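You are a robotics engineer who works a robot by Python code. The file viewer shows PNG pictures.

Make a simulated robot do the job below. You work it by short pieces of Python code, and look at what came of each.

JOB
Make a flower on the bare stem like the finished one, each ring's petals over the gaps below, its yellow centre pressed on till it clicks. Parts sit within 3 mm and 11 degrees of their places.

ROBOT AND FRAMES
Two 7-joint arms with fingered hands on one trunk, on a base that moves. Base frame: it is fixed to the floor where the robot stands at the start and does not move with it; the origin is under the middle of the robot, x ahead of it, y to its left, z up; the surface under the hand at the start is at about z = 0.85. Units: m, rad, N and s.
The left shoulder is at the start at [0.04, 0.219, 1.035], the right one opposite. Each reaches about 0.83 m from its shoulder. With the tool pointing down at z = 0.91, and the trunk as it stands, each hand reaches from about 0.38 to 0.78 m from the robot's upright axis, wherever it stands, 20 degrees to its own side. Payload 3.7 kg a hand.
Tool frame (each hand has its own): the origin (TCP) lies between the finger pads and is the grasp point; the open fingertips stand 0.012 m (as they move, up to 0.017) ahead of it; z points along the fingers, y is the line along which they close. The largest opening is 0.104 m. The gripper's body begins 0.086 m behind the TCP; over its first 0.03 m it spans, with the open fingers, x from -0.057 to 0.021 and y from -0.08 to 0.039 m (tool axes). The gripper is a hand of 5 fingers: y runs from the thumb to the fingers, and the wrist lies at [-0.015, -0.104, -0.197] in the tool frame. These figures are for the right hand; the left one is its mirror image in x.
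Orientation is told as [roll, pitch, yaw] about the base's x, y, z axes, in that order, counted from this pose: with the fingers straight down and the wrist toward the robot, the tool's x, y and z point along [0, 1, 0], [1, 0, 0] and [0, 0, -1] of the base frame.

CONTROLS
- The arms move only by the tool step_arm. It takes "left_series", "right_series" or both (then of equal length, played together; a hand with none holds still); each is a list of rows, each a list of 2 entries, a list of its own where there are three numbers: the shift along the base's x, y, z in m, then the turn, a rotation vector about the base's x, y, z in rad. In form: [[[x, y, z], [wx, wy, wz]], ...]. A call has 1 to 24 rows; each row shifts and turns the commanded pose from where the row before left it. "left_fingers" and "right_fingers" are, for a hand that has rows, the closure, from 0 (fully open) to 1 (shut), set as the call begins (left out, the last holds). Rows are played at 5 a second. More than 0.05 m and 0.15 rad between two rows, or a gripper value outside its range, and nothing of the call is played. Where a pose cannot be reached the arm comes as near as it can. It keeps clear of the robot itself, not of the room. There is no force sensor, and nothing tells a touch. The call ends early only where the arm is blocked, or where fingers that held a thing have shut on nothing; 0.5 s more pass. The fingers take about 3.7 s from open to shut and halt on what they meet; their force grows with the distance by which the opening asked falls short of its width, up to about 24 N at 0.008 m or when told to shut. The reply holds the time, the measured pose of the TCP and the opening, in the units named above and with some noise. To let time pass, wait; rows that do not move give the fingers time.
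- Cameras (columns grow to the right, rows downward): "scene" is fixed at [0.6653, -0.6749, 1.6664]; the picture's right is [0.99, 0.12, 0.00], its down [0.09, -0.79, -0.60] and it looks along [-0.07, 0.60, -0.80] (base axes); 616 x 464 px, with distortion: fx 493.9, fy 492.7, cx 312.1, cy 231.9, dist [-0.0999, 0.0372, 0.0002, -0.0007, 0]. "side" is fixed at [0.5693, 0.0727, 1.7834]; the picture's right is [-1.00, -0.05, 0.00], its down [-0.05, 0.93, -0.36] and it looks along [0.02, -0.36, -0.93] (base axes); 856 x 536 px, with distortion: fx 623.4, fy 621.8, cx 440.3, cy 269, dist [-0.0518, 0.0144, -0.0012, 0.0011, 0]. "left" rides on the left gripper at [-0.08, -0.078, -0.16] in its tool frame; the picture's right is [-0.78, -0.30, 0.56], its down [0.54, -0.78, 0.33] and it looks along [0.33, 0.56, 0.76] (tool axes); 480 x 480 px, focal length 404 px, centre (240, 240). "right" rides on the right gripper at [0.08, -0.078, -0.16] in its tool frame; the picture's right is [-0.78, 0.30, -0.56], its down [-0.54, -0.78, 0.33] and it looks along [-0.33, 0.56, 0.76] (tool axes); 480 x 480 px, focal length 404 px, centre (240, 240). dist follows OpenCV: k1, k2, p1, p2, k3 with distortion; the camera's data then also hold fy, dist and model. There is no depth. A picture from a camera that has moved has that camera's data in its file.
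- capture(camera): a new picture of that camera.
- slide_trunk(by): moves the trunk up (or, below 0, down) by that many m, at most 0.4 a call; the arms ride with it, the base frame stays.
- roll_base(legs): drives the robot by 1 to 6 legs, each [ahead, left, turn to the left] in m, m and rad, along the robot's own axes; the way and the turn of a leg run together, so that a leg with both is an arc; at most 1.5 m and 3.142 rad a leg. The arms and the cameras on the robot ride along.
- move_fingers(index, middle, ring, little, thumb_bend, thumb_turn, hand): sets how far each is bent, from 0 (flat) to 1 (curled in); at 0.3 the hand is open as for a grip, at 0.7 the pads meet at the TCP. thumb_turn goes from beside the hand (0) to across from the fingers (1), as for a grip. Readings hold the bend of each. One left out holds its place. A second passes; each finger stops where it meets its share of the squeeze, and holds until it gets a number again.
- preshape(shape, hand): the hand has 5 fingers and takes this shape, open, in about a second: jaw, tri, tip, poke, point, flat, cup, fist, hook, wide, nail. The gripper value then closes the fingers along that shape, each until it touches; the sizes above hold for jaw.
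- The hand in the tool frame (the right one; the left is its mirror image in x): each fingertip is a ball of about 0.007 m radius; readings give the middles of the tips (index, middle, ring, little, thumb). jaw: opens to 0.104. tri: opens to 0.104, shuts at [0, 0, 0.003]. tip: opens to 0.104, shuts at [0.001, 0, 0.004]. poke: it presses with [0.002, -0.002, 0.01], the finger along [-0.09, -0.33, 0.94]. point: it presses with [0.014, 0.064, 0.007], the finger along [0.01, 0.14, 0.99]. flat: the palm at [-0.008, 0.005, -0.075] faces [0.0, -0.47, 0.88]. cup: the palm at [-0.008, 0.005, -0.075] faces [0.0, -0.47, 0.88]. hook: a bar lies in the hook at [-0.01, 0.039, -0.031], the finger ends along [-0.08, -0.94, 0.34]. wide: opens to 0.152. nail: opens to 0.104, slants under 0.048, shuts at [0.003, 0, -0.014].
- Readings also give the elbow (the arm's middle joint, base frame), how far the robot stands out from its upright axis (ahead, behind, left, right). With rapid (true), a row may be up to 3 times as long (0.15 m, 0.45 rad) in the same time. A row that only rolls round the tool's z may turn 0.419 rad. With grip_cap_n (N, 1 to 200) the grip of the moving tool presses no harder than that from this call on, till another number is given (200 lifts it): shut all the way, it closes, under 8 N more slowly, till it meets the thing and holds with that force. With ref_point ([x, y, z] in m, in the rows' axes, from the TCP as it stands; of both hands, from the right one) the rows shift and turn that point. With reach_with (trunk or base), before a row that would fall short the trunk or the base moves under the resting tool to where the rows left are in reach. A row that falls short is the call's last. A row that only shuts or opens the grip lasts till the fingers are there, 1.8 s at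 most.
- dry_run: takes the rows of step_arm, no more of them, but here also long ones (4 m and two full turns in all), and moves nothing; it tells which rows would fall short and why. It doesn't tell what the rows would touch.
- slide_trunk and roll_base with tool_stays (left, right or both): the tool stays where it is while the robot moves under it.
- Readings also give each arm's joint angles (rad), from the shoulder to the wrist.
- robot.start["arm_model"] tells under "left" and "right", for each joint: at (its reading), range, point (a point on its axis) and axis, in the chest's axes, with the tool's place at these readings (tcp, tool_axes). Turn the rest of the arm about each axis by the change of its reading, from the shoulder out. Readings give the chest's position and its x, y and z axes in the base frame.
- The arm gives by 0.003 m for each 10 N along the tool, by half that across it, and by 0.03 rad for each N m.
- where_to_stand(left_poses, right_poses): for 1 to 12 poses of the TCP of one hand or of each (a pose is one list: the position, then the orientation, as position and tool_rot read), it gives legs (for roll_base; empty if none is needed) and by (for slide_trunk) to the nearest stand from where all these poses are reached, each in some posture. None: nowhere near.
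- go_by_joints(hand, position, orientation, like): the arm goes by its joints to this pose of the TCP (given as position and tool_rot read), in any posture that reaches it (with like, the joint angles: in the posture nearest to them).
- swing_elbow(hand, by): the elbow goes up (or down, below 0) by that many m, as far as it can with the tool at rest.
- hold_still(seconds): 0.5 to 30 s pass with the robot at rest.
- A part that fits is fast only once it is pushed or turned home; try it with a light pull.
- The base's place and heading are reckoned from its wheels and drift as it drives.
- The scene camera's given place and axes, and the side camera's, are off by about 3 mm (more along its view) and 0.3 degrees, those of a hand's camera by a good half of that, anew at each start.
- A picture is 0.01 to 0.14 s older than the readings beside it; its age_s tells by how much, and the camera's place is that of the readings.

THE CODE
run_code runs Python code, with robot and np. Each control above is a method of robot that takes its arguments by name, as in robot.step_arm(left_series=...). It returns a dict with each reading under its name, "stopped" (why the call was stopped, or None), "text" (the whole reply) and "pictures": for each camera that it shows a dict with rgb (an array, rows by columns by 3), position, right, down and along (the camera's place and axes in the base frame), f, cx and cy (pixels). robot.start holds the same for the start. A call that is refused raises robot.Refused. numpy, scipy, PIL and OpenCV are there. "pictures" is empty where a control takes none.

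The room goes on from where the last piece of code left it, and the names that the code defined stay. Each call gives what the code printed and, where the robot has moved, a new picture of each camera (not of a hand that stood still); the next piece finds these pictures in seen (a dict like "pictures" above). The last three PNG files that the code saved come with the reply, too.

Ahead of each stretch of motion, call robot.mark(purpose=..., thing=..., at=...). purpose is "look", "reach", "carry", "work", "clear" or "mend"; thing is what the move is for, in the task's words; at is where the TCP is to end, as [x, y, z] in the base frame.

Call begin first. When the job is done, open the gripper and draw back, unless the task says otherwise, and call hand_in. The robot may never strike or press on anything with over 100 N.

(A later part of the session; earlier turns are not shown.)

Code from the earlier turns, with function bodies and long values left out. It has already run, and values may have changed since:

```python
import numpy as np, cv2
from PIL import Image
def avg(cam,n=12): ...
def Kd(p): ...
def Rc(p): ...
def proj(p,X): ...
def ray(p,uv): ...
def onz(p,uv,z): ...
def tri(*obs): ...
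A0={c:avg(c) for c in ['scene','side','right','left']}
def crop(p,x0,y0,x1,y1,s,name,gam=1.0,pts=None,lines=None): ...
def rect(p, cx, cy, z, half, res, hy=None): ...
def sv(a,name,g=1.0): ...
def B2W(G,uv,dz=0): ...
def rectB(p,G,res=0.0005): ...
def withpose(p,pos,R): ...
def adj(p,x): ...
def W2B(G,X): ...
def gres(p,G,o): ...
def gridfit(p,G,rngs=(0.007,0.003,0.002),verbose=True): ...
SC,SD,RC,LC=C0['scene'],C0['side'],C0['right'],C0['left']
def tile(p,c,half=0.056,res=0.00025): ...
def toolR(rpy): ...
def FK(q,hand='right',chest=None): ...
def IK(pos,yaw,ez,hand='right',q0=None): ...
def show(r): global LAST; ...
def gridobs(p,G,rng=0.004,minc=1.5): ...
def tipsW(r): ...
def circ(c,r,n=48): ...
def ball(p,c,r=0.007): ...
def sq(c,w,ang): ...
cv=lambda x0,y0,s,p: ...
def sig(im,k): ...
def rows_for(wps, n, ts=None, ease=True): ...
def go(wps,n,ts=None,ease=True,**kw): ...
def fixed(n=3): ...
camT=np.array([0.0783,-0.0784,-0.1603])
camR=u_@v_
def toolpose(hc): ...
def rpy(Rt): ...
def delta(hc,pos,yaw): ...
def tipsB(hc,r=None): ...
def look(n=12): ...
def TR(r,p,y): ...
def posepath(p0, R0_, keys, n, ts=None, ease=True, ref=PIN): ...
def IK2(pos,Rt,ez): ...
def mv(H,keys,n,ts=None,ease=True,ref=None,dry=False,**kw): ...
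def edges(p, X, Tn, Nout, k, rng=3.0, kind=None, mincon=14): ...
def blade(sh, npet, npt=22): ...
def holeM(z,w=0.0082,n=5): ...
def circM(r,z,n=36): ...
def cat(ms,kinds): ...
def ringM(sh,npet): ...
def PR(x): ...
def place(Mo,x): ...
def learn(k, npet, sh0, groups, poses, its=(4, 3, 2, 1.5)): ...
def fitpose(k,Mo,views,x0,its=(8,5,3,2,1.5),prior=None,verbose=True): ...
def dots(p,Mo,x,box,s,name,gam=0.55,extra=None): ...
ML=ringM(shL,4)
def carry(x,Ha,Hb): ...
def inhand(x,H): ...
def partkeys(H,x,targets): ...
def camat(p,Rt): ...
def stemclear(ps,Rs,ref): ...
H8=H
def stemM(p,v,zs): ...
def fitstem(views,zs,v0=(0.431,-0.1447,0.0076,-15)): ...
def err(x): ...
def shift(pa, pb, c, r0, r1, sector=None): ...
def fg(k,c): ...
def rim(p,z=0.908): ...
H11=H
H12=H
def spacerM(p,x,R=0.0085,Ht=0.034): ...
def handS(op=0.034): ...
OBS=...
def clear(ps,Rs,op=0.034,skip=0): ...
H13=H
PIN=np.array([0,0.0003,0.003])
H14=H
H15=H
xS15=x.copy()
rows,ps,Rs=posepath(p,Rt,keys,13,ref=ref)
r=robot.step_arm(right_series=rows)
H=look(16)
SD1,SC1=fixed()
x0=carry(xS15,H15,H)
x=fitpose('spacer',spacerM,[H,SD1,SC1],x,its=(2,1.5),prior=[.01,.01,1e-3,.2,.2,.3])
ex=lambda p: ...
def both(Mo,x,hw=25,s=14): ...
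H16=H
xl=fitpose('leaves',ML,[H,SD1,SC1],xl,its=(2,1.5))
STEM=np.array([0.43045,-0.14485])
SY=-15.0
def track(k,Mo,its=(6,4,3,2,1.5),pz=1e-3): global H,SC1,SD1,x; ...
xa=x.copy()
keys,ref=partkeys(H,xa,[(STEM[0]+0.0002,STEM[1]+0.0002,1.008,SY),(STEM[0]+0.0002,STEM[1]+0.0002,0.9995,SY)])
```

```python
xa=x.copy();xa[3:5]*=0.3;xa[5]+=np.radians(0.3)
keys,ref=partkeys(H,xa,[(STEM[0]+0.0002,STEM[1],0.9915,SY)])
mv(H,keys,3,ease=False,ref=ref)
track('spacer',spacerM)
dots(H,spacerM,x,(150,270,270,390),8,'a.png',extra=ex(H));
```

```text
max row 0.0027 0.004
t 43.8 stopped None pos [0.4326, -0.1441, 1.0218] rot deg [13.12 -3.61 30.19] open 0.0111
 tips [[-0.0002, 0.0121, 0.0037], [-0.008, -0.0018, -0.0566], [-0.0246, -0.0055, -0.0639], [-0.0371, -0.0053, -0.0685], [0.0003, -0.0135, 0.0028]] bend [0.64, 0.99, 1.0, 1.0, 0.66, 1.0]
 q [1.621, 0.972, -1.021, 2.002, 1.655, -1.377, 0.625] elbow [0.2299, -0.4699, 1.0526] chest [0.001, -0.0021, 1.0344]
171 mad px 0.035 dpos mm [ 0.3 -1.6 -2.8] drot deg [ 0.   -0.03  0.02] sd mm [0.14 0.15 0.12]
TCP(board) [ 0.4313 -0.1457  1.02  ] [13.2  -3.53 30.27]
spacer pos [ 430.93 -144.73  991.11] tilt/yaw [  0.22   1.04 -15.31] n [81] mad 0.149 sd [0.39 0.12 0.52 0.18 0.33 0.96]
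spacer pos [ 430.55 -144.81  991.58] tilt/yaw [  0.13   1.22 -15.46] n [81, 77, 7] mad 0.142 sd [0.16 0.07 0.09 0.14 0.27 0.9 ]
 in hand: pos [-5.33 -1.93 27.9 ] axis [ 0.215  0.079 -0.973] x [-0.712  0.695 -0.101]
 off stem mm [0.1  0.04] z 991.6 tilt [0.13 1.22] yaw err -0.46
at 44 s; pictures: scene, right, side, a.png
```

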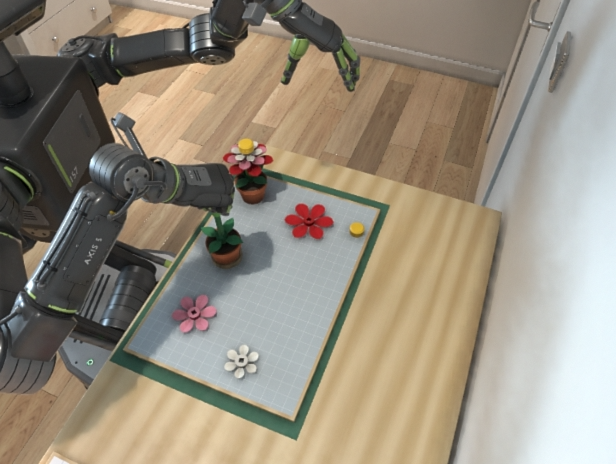

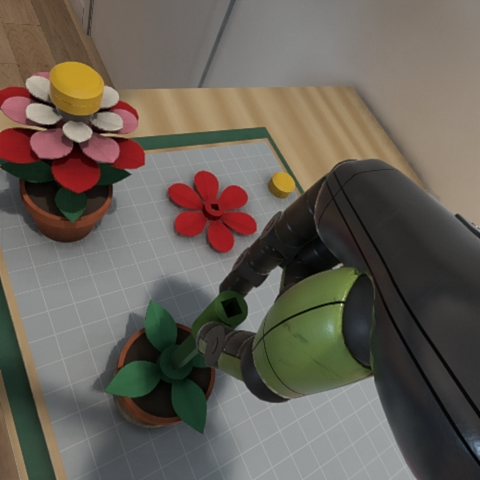

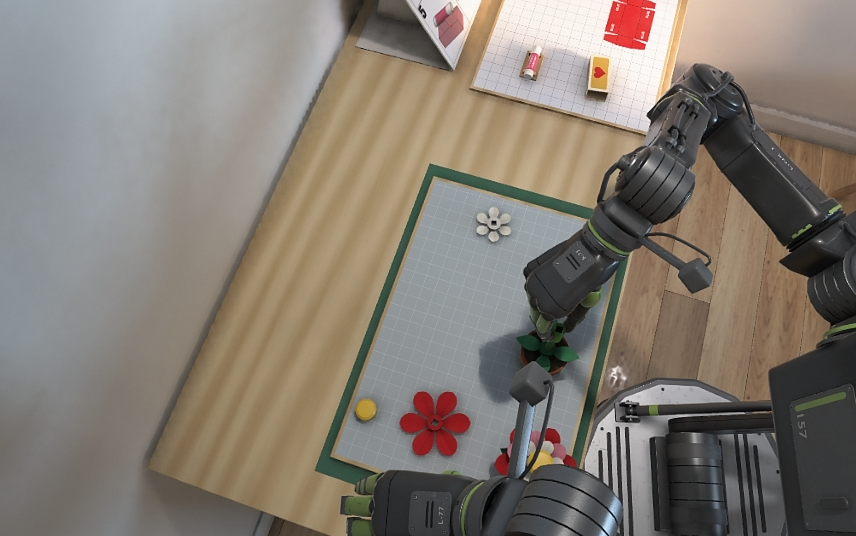

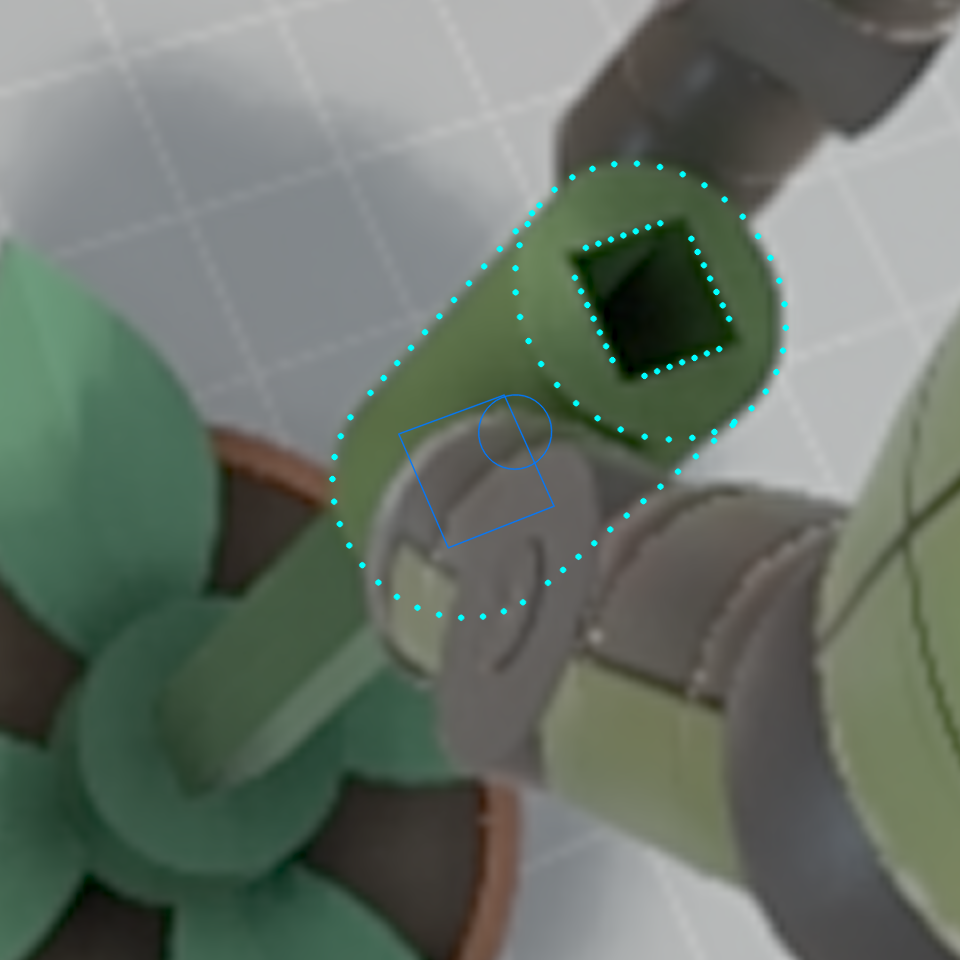

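```python
r=go([[-0.0006,0,-0.010,0,0,0.004],[-0.0004,0,-0.0598,0,0,0.005]],9)
track('spacer',spacerM)
dots(H,spacerM,x,(150,250,290,390),7,'a.png',extra=ex(H));
H17=H
shR,xr=learn('red',6,np.array([51,4,9,13,14.5,13,9,5,2,5.5,7,7,6.5]),[[H14,H13,H12,H11,H16,H8,SD,SC,LC]],[[582.8,-41.7,62.5]],its=(5,4,3,2,1.5))
shP,xp=learn('pink',6,np.array([39.5,4,7.5,10.5,11.5,10,7.5,4,2,5.5,7,7.5,7.5]),[[SD,SC,RC]],[[401.5,-281.7,137]],its=(4,3,2,1.5))
MR=ringM(shR,6);MP=ringM(shP,6)
dots(H14,MR,xr[0],(150,100,295,240),7,'b.png');
crop(H14,150,100,295,240,7,'c.png',0.5);
```

```text
t 45.9 stopped None pos [0.4312, -0.1461, 0.9619] rot deg [12.78 -3.44 30.65] open 0.0106
 tips [[-0.0002, 0.0121, 0.0037], [-0.008, -0.0018, -0.0566], [-0.0246, -0.0055, -0.0639], [-0.0371, -0.0053, -0.0685], [0.0003, -0.0135, 0.0028]] bend [0.64, 0.99, 1.0, 1.0, 0.66, 1.0]
 q [1.482, 1.031, -1.059, 2.096, 1.555, -1.26, 0.613] elbow [0.2175, -0.4811, 1.0296] chest [0.0009, -0.002, 1.0344]
153 mad px 0.038 dpos mm [-0.8 -2.6 -2.1] drot deg [-0.01 -0.02  0.02] sd mm [0.09 0.13 0.09]
TCP(board) [ 0.4306 -0.1463  0.9602] [12.82 -3.29 30.79]
spacer pos [ 428.34 -145.54  932.68] tilt/yaw [ -0.05   2.27 -16.24] n [40] mad 0.201 sd [0.28 0.23 0.59 0.41 0.28 1.75]
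spacer pos [ 429.69 -145.49  931.87] tilt/yaw [ -0.11   0.91 -16.72] n [39, 50, 0] mad 0.188 sd [0.15 0.28 0.14 0.49 0.26 2.37]
 in hand: pos [-5.09 -2.   27.85] axis [ 0.215  0.072 -0.974] x [-0.731  0.673 -0.112]
 off stem mm [-0.76 -0.64] z 931.9 tilt [-0.11  0.91] yaw err -1.72
red shape [51.28  3.37  9.03 12.88 14.   12.11  8.47  3.1   3.03  5.77  7.47  7.18
  6.  ] poses [582.7  -41.01  62.82] mad 0.13825031701814716 [263, 274, 270, 279, 299, 295, 316, 279, 63]
pink shape [40.39  4.41  7.32 10.19 10.99  9.55  6.95  3.42  4.01  6.14  7.97  8.18
  8.45] poses [ 401.14 -281.85  134.41] mad 0.07747490738723534 [290, 267, 22]
at 46 s; pictures: scene, right, side, a.png, b.png, c.png
```

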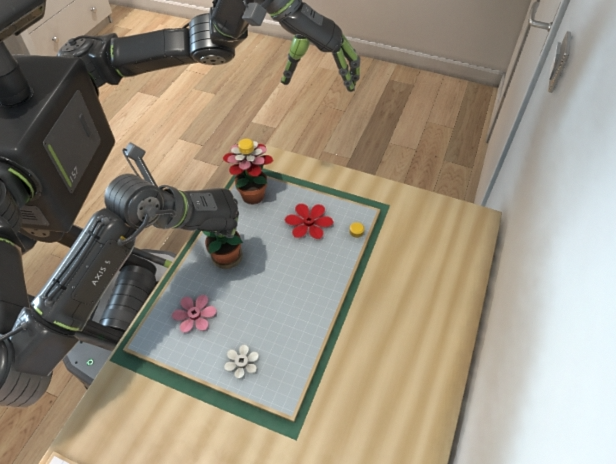

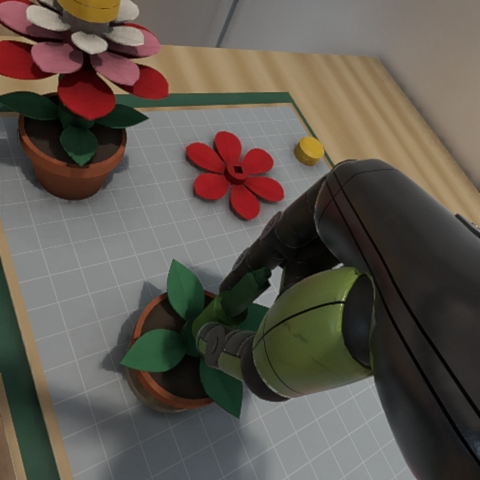

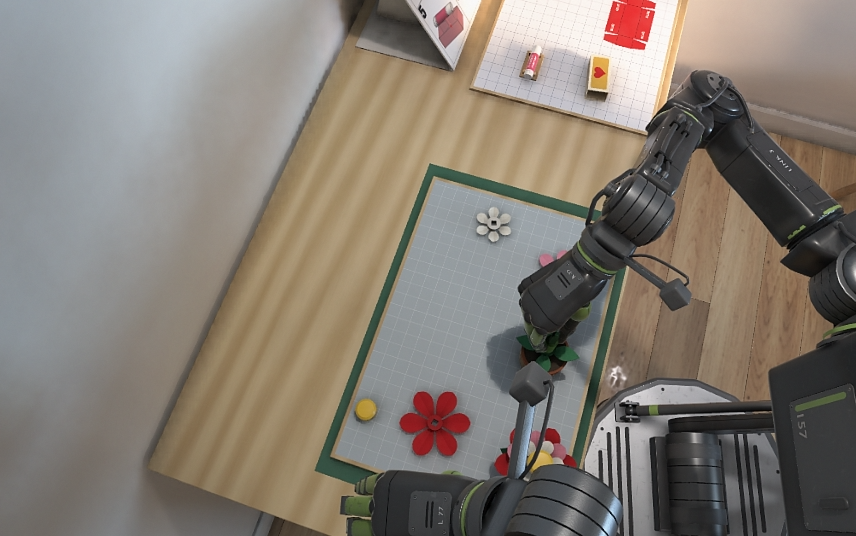

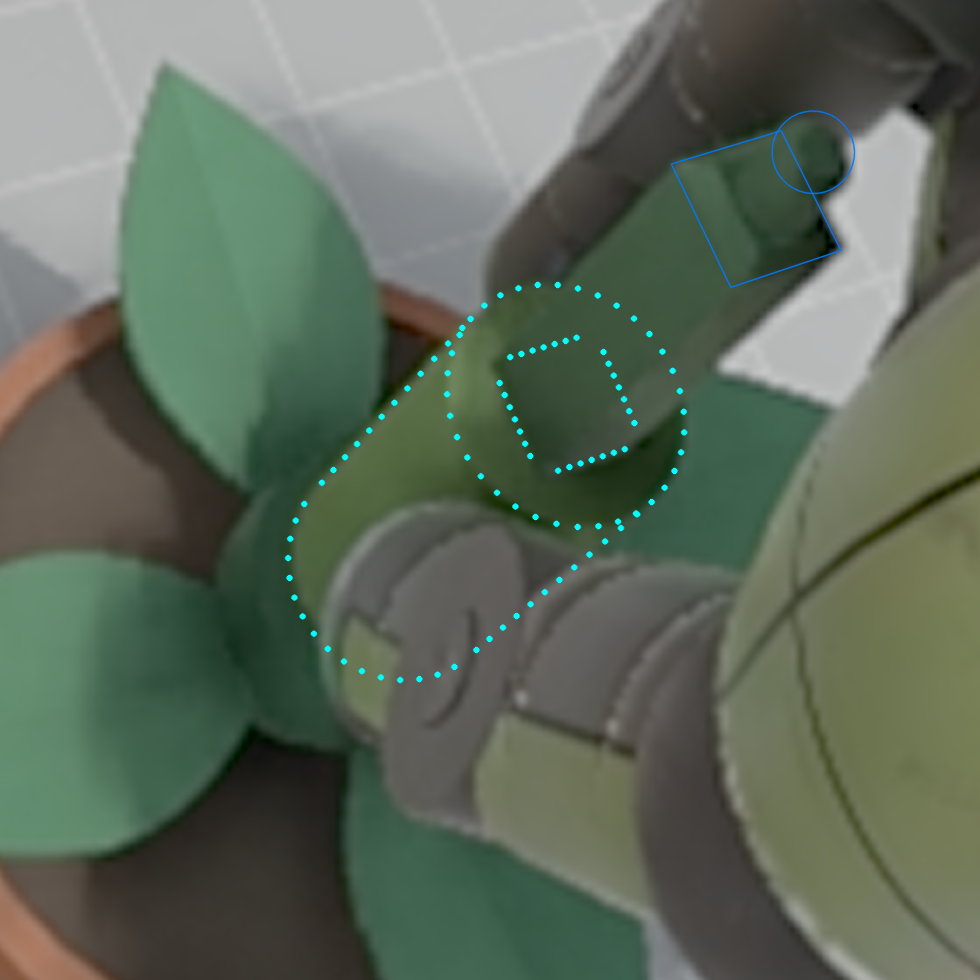

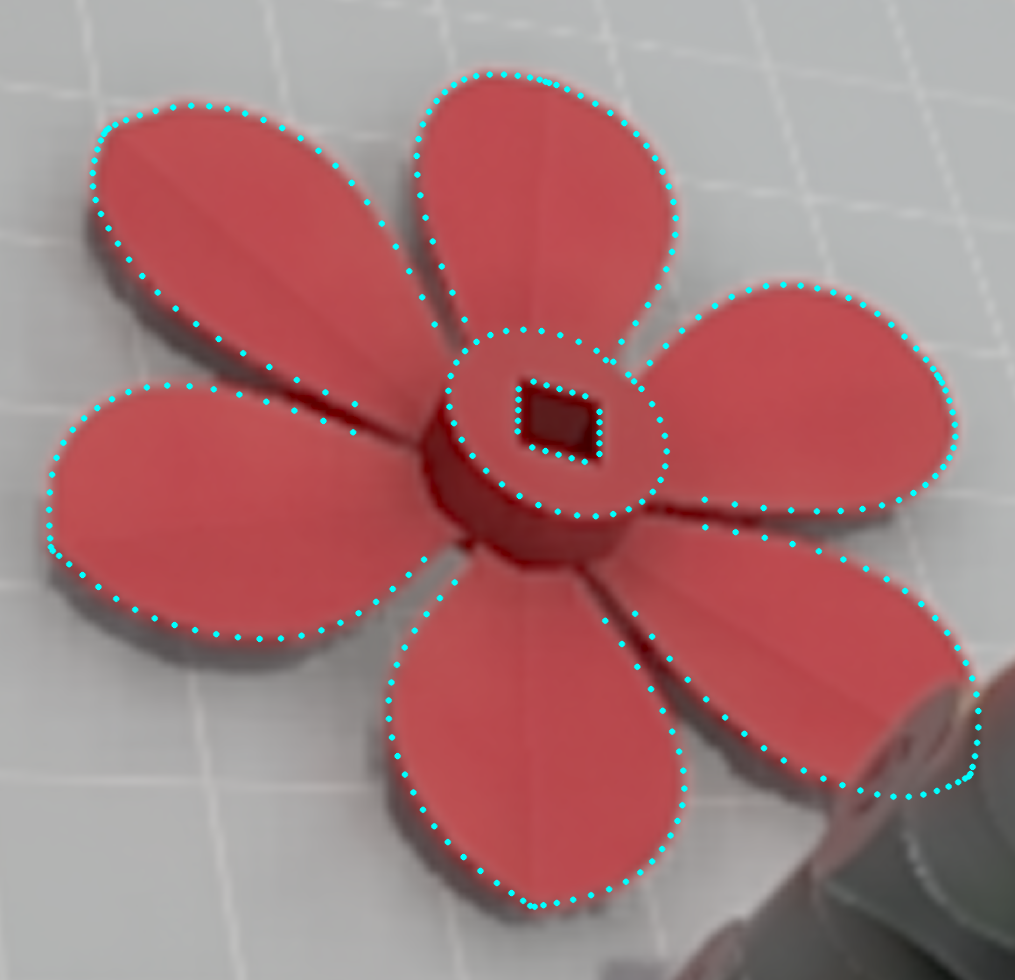

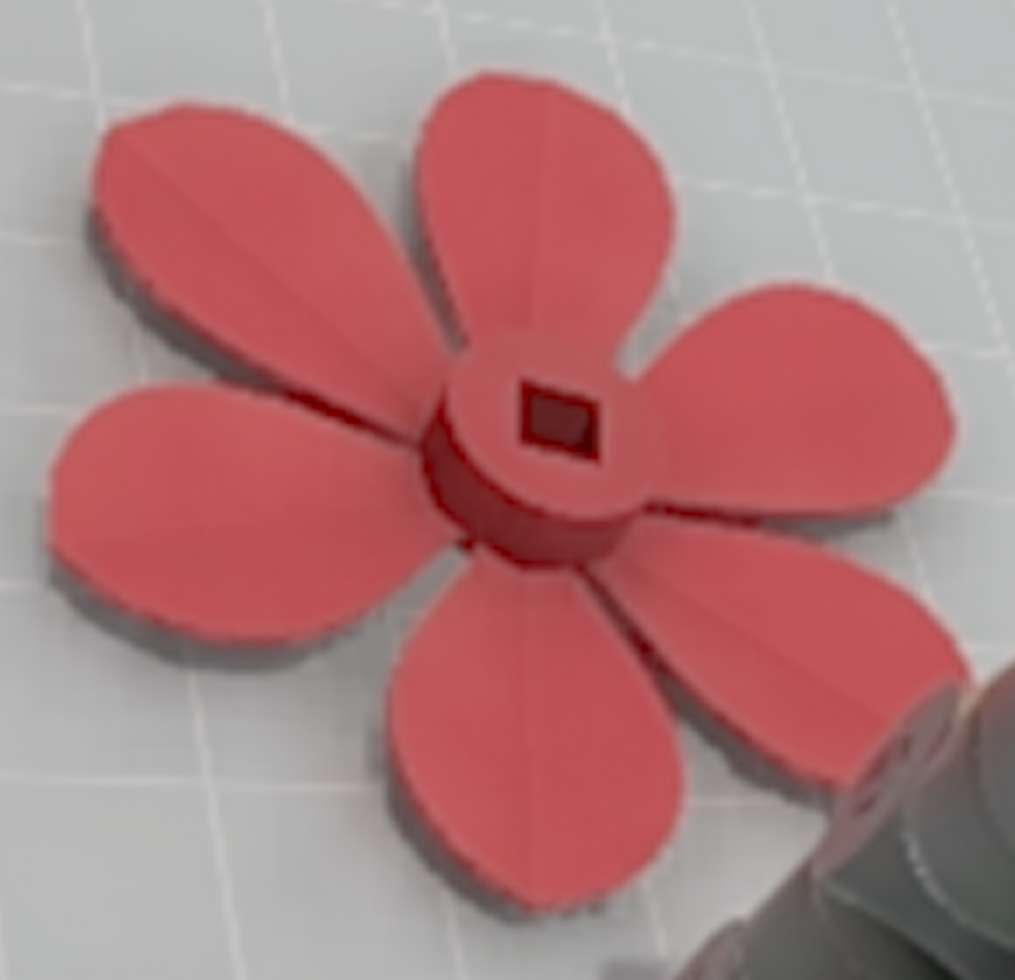

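```python
xR=xr[0];xP=xp[0]
OBS['spacer']=(STEM,0.0085,0.93,0.965)
p,Rt=toolpose(H);c0=p+Rt@PIN;print(c0)
Rg=TR(10,0,62.8)
keys=[((0.452,-0.176,0.968),TR(13,-3,33)),((0.51,-0.155,0.968),TR(12,-2,46)),((0.565,-0.08,0.935),TR(10,0,60)),((xR[0]+0.002,xR[1],0.890),Rg)]
ps,Rs=mv(H,keys,15,dry=True);clear(ps,Rs,0.1);print([k.round(3) for k in ps[::3]])
```

```text
[ 0.43068883 -0.14553521  0.95732857]
max row 0.0276 0.095
   stem midDIP step 0 gap 0.004
   pot thumb step 0 gap 0.038
   leaves thumb step 0 gap 0.019
   spacer index step 16 gap 0.008
every row is in reach
right fingertips at the last pose, as now bent (base frame): [[0.59, -0.028, 0.89], [0.6, -0.051, 0.949], [0.615, -0.061, 0.953], [0.625, -0.068, 0.956], [0.577, -0.052, 0.891]]
   stem midDIP step 0 gap 0.004
   pot thumb step 0 gap 0.041
   leaves thumb step 0 gap 0.02
   spacer midDIP step 0 gap 0.023
[array([ 0.431, -0.146,  0.96 ]), array([ 0.447, -0.175,  0.97 ]), array([ 0.502, -0.16 ,  0.971]), array([ 0.55 , -0.107,  0.954]), array([ 0.577, -0.06 ,  0.918]), array([ 0.585, -0.042,  0.893])]
at 46 s; pictures: scene, side
```

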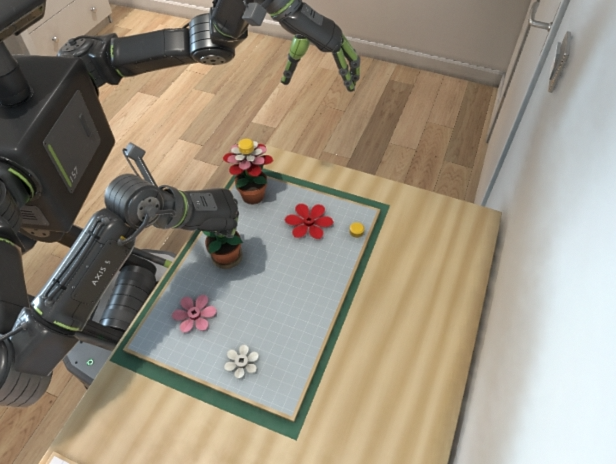

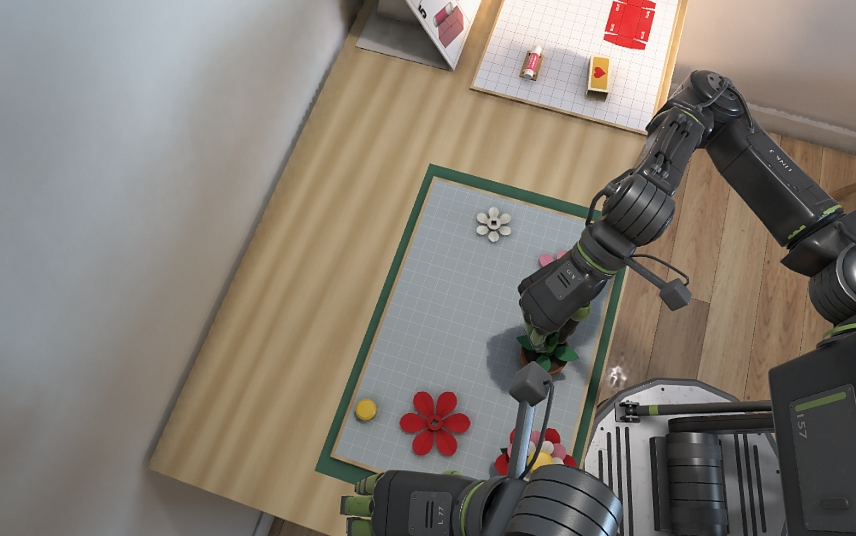

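```python
robot.mark(purpose='clear',thing='green spacer',at=[0.431,-0.146,0.962])
r=robot.preshape(shape='nail',hand='right');show(r)
assert r['right_opening']>0.05
robot.mark(purpose='reach',thing='red petal ring',at=[0.586,-0.042,0.862])
keys[0]=((0.453,-0.180,0.968),TR(13,-3,33))
mv(H,keys,14,right_fingers=0.69)
H=look(16);SD1,SC1=fixed();print(tipsB(H)[[0,4]].round(4))
x=fitpose('red',MR,[H],xR,its=(3,2,1.5))
crop(H,130,190,340,410,5,'a.png',0.5,lines=[ball(H,t) for t in tipsB(H)[[0,4]]]);
o=[]
for p in(SD1,SC1):
    u=proj(p,xR[:3]+[0,0,0.03])[0].round().astype(int);o.append(crop(p,u[0]-40,u[1]-40,u[0]+40,u[1]+40,9,None,0.55,lines=[ball(p,t) for t in tipsB(H)[[0,4]]]))
Image.fromarray(np.hstack(o)).save('b.png')
```

```text
t 46.8 stopped None pos [0.4315, -0.1461, 0.962] rot deg [12.78 -3.44 30.65] open 0.0945
 tips [[-0.0001, 0.0578, 0.0034], [-0.009, -0.0042, -0.0477], [-0.0256, -0.0068, -0.0575], [-0.0363, -0.0092, -0.0639], [0.0007, -0.0586, 0.003]] bend [0.32, 0.93, 0.96, 0.98, 0.34, 1.0]
 q [1.482, 1.031, -1.058, 2.094, 1.555, -1.26, 0.613] elbow [0.2175, -0.4811, 1.0296] chest [0.001, -0.0021, 1.0344]
max row 0.0292 0.101
t 50.8 stopped None pos [0.5844, -0.04, 0.8933] rot deg [10.14 -0.23 62.57] open 0.0324
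 tips [[0.0019, 0.0231, -0.0139], [-0.0087, -0.0043, -0.0465], [-0.0246, -0.008, -0.0555], [-0.037, -0.0084, -0.062], [0.0023, -0.0238, -0.0147]] bend [0.7, 0.93, 0.95, 0.96, 0.5, 1.0]
 q [1.454, 0.361, -1.14, 1.086, 1.686, -1.319, -0.367] elbow [0.3426, -0.3141, 1.01] chest [0.0032, -0.0004, 1.0347]
45 mad px 0.04 dpos mm [ 0.3 -0.9 -2.2] drot deg [-0.   -0.13 -0.  ] sd mm [0.26 0.24 0.19]
TCP(board) [ 0.584  -0.0415  0.8912] [10.13 -0.15 62.55]
[[ 0.5952 -0.0213  0.9053]
 [ 0.5733 -0.0628  0.906 ]]
red pos [582.45 -41.25 858.59] tilt/yaw [ 2.000e-02 -2.300e-01  6.274e+01] n [215] mad 0.176 sd [0.05 0.05 0.15 0.13 0.14 0.04]
at 51 s; pictures: scene, right, side, a.png, b.png
```

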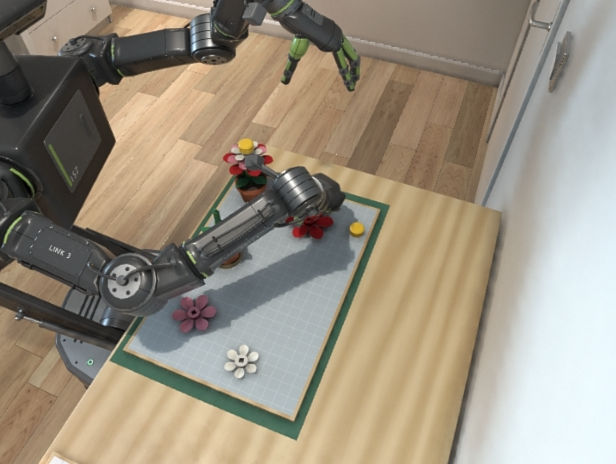

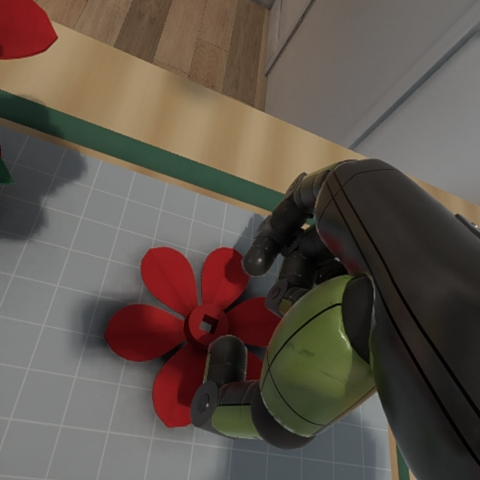

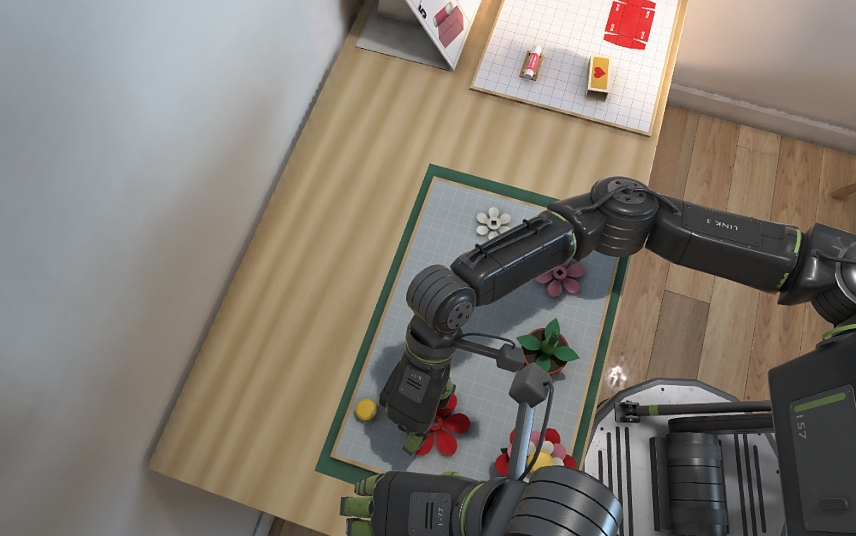

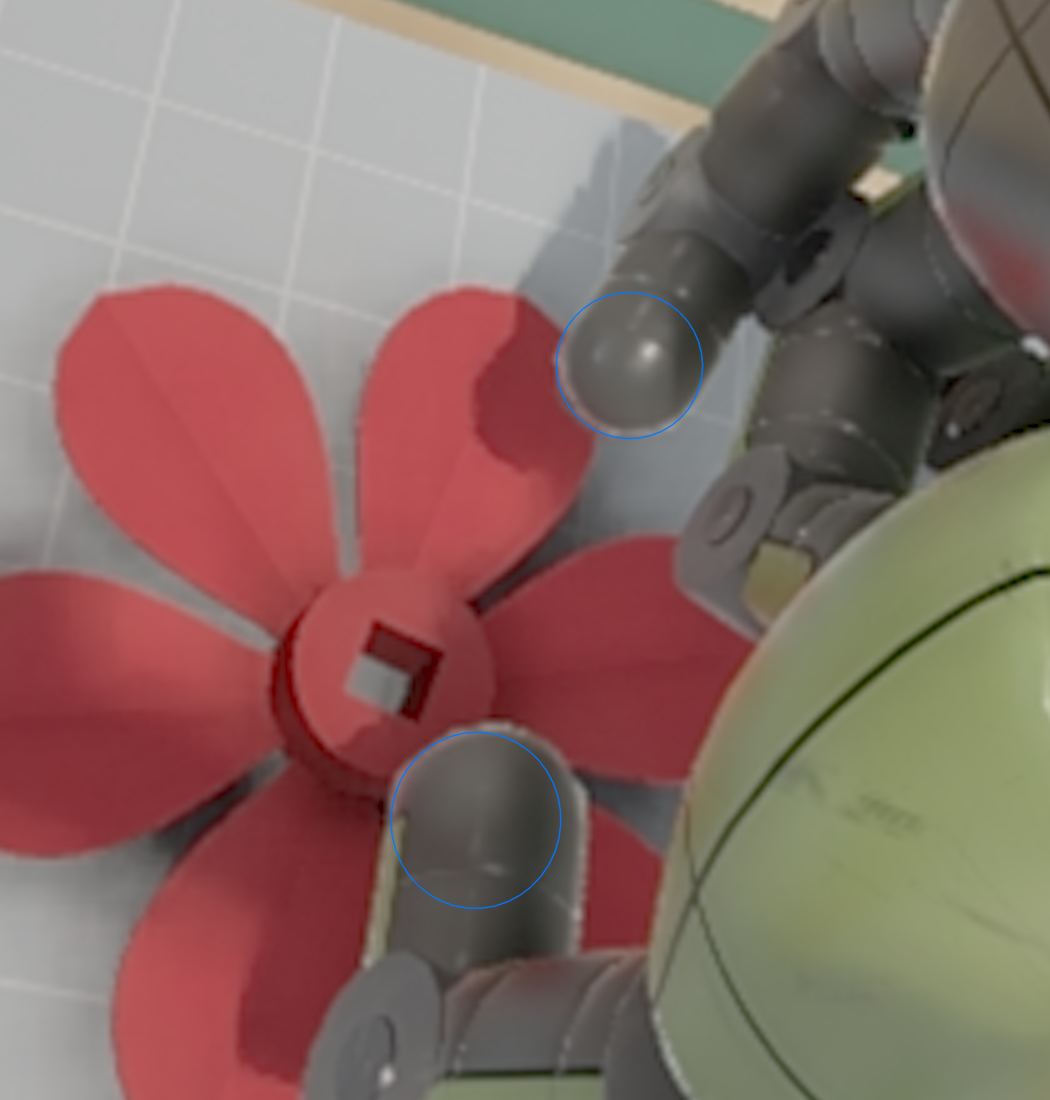

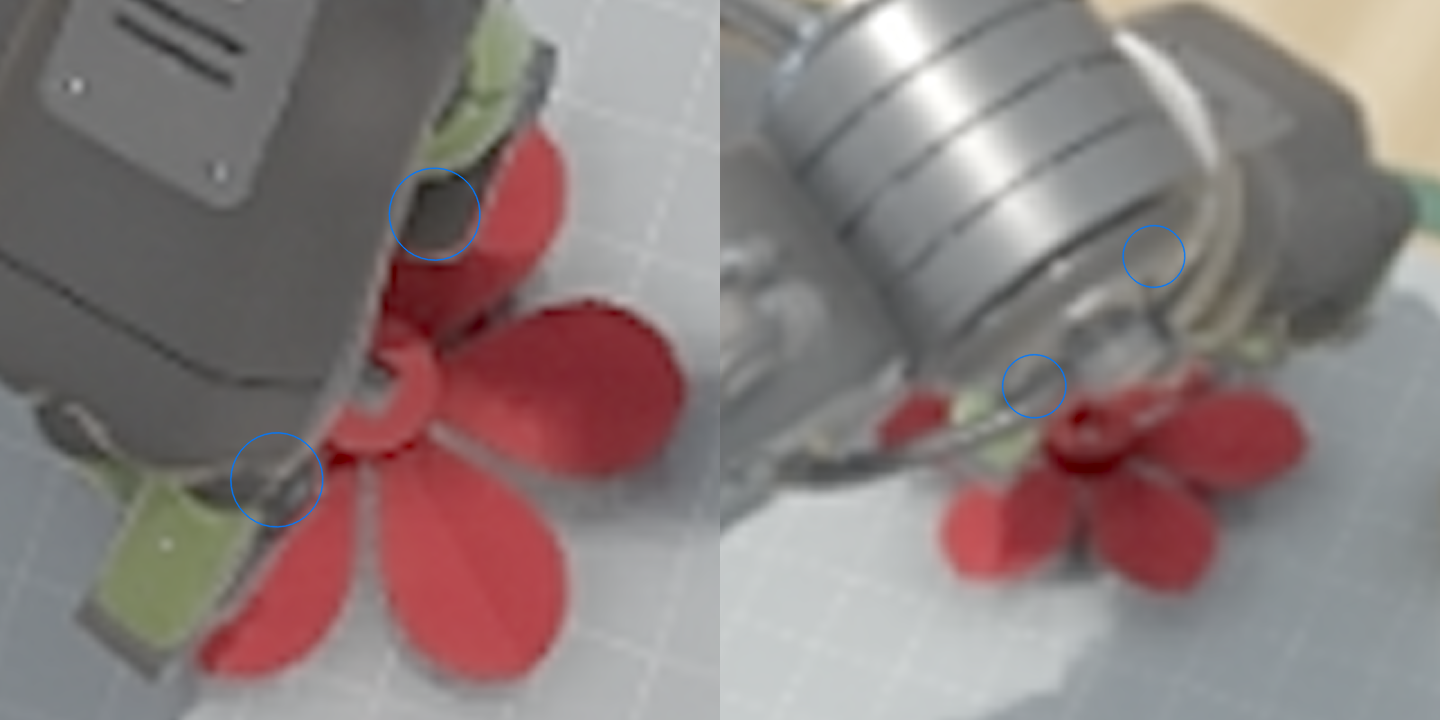

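```python
H18=H
TC=withpose(H,camT,camR)
def onx(uv,xx):
    v=ray(TC,uv)[0];return ((camT+v*(xx-camT[0])/v[0])*1000).round(1)
print('open thumb: reading centre (-0.3,-59.1,2.2)')
for w in (0.004,0.005,0.006,0.007): print(w,onx(cv(150,425,12,(140,505)),w),onx(cv(150,425,12,(435,545)),-w))
print('IP open',onx(cv(140,160,4,(196,1045)),0.0105))
print('nail shape: IP',onx(cv(130,190,5,(378,1055)),0.0125),'thumb ball',onx(cv(130,190,5,(490,825)),0.002),'DIP',onx(cv(130,190,5,(655,185)),0.0115),'index ball',onx(cv(130,190,5,(629,367)),0.002))
print('tip shape: IP',onx(cv(120,190,5,(440,900)),0.0105),'mid DIP',onx(cv(120,190,5,(783,520)),-0.001))
crop(H,185,325,275,440,9,'a.png',0.45)
crop(H,230,205,300,290,11,'b.png',0.4)
crop(A0['left'],250,390,325,478,11,'c.png',0.5);
```

```text
open thumb: reading centre (-0.3,-59.1,2.2)
0.004 [  4.  -68.6   1.6] [ -4.  -66.8  -3. ]
0.005 [  5.  -68.7  -0.5] [ -5.  -66.7  -1.1]
0.006 [  6.  -68.9  -2.7] [ -6.  -66.6   0.8]
0.007 [  7.  -69.   -4.9] [ -7.  -66.4   2.7]
IP open [ 10.5 -54.  -20.8]
nail shape: IP [ 12.5 -47.9 -31.8] thumb ball [  2.  -24.5 -16.9] DIP [ 11.5  33.3 -25.7] index ball [  2.   22.7 -14.3]
tip shape: IP [ 10.5 -35.1 -21.4] mid DIP [ -1.    1.6 -34.8]
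at 51 s; pictures: a.png, b.png, c.png
```

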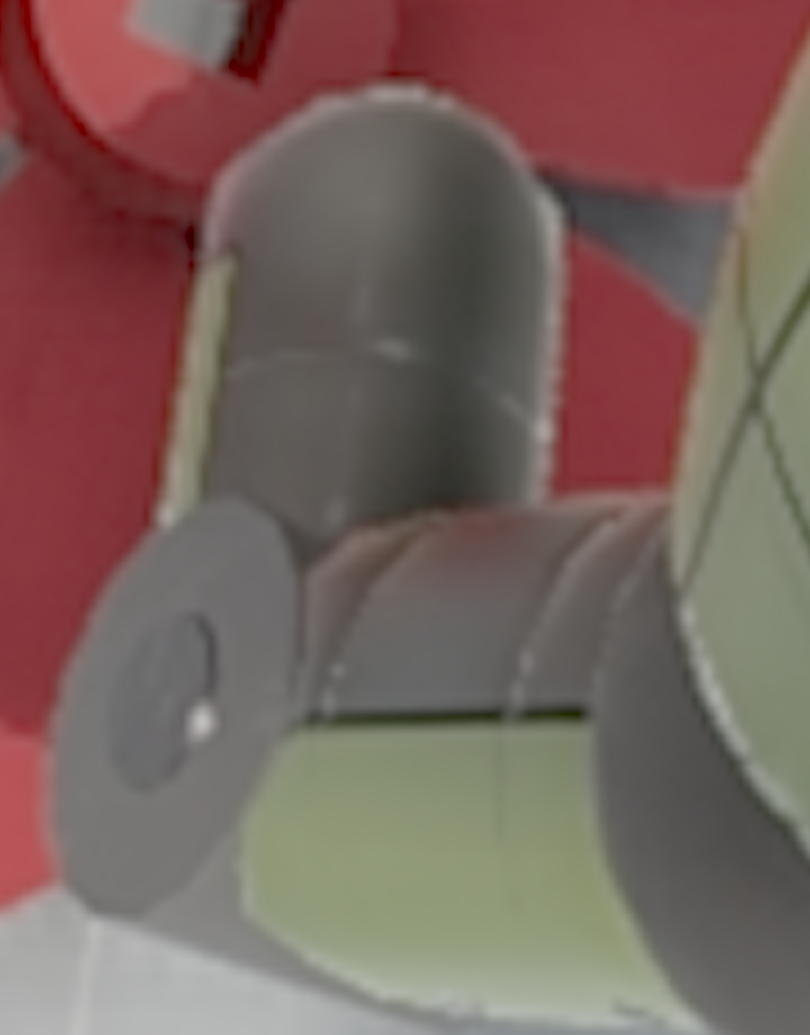

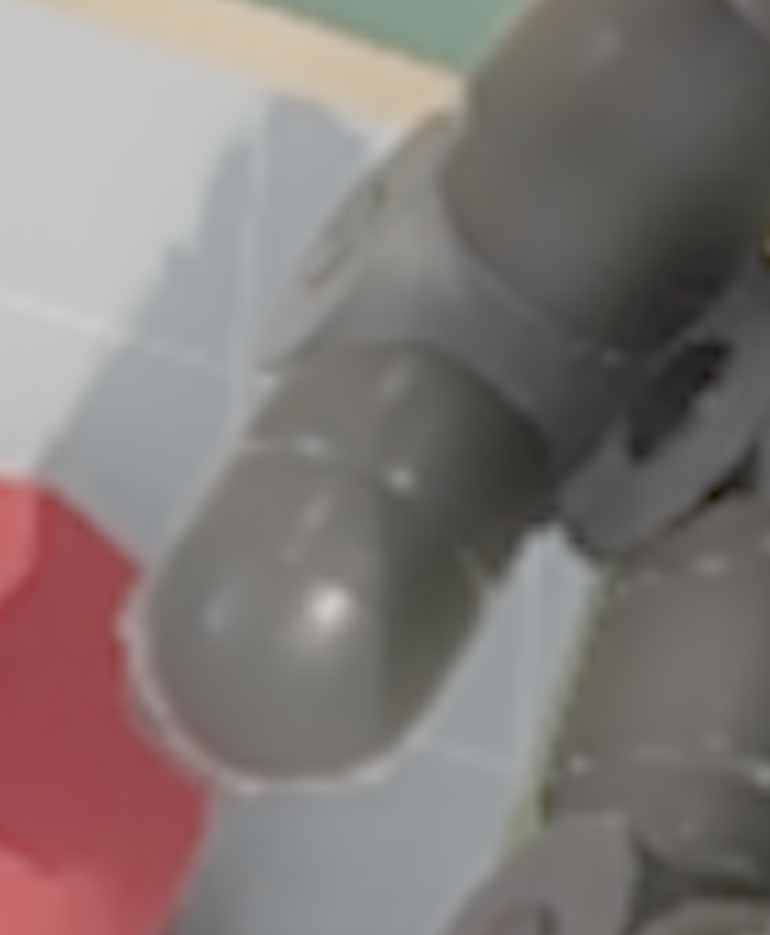

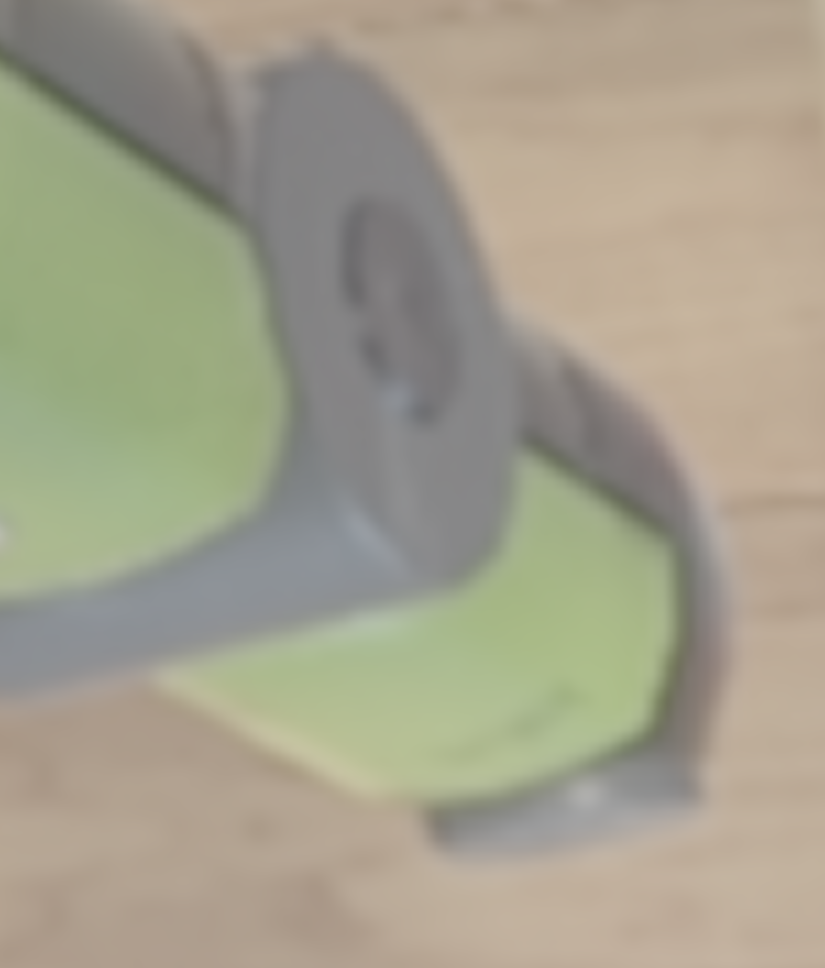

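```python
robot.mark(purpose='reach',thing='red petal ring',at=[0.584,-0.041,0.872])
show(robot.preshape(shape='tip',hand='right'))
PIN=np.array([0,0.0005,0.0033])
mv(H,[((xR[0],xR[1],0.879),TR(10,0,62.8))],9,right_fingers=0.76,grip_cap_n=10)
H=look(16);SD1,SC1=fixed();print(tipsB(H)[[0,4]].round(4))
FLAT=[.01,.01,1e-5,1e-5,1e-5,.3]
x=fitpose('red',MR,[H],xR,its=(3,2,1.5),prior=FLAT)
def rel(x,H):
    p,Rt=toolpose(H);T=np.vstack([tipsB(H)[[0,4]],p+Rt@PIN]);print(' index/thumb/pinch in part frame mm',(((T-x[:3])@PR(x))*1000).round(1).tolist())
rel(x,H)
dots(H,MR,x,(110,200,340,420),4.5,'a.png',extra=[ball(H,t,r_) for t,r_ in zip(tipsB(H)[[0,4]],(0.0066,0.0083))]);
```

```text
t 51.7 stopped None pos [0.585, -0.0405, 0.8932] rot deg [10.14 -0.23 62.57] open 0.0923
 tips [[-0.0004, 0.0581, 0.003], [-0.0087, -0.0043, -0.0465], [-0.0246, -0.008, -0.0555], [-0.037, -0.0084, -0.062], [0.0013, -0.0586, 0.0019]] bend [0.32, 0.93, 0.95, 0.96, 0.34, 0.98]
 q [1.456, 0.36, -1.138, 1.084, 1.686, -1.319, -0.367] elbow [0.3423, -0.3156, 1.009] chest [0.0032, -0.0004, 1.0347]
max row 0.0015 0.001
t 55.1 stopped None pos [0.5841, -0.04, 0.8857] rot deg [10.2  -0.17 63.03] open 0.0219
 tips [[-0.0003, 0.0198, 0.0044], [-0.0087, -0.0043, -0.0465], [-0.0246, -0.008, -0.0555], [-0.037, -0.0089, -0.0614], [0.0004, -0.0211, 0.0029]] bend [0.6, 0.93, 0.95, 0.96, 0.61, 1.0]
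 q [1.456, 0.372, -1.175, 1.094, 1.712, -1.293, -0.379] elbow [0.3406, -0.317, 1.0113] chest [0.0026, -0.0017, 1.0357]
52 mad px 0.047 dpos mm [-0.  -2.2 -1.2] drot deg [ 0.02 -0.13 -0.02] sd mm [0.23 0.21 0.17]
TCP(board) [ 0.5823 -0.0415  0.8845] [10.23 -0.16 63.03]
[[ 0.5909 -0.0236  0.8802]
 [ 0.572  -0.0599  0.8817]]
red pos [582.6  -41.11 858.01] tilt/yaw [ 0.  -0.  62.8] n [212] mad 0.229 sd [0.02 0.02 0.01 0.   0.   0.04]
 index/thumb/pinch in part frame mm [[19.3, 0.6, 22.2], [-21.6, 0.9, 23.7], [0.0, 0.6, 23.3]]
at 55 s; pictures: scene, right, side, a.png
```

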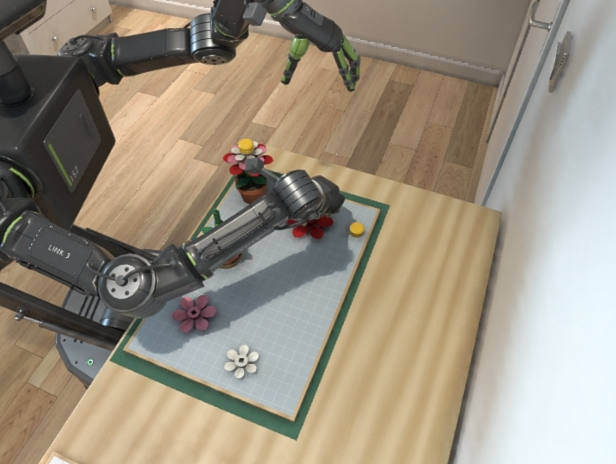

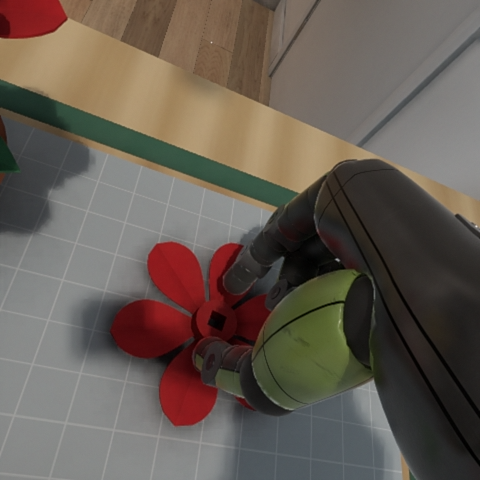

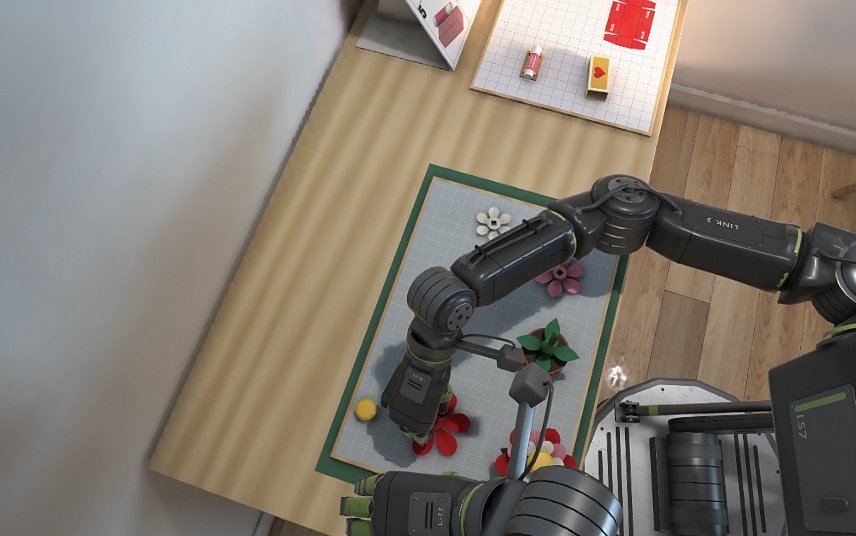

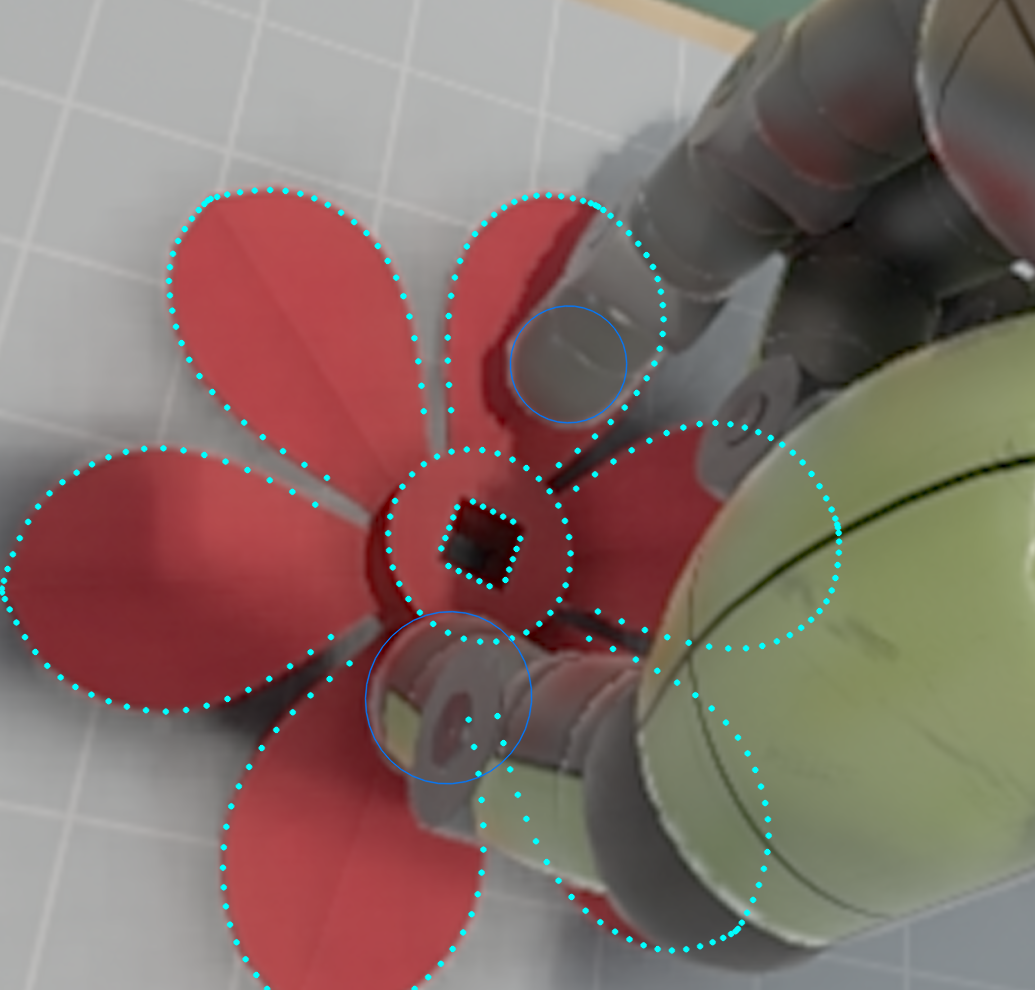

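```python
H19=H
r=go([[0.0007,0,-0.014,0,0,0]],4)
H=look(16);x=fitpose('red',MR,[H],xR,its=(3,2,1.5));rel(x,H)
def pic(Mo,box=(110,200,340,420),s=4.5,name='a.png'): dots(H,Mo,x,box,s,name,extra=[ball(H,t,r_) for t,r_ in zip(tipsB(H)[[0,4]],(0.0066,0.0083))]+ex(H))
pic(MR)
```

```text
t 56.1 stopped None pos [0.5849, -0.0416, 0.8738] rot deg [ 9.91 -0.34 62.85] open 0.0222
 tips [[-0.0003, 0.0198, 0.0044], [-0.0087, -0.0043, -0.0465], [-0.0246, -0.008, -0.0555], [-0.037, -0.0089, -0.0614], [0.0001, -0.0201, 0.0039]] bend [0.6, 0.93, 0.95, 0.96, 0.61, 1.0]
 q [1.435, 0.368, -1.176, 1.086, 1.7, -1.278, -0.394] elbow [0.342, -0.3171, 1.0023] chest [0.0011, -0.0009, 1.036]
47 mad px 0.047 dpos mm [ 1.3 -1.7 -1.3] drot deg [ 0.17 -0.06 -0.01] sd mm [0.22 0.19 0.17]
TCP(board) [ 0.5839 -0.0414  0.8729] [10.01 -0.3  62.98]
red pos [582.59 -41.28 858.79] tilt/yaw [ 1.16 -0.54 62.52] n [208] mad 0.152 sd [0.04 0.04 0.09 0.11 0.15 0.05]
 index/thumb/pinch in part frame mm [[20.5, -0.6, 9.3], [-19.4, -0.6, 10.6], [1.2, -0.7, 10.8]]
at 56 s; pictures: scene, right, side, a.png
```

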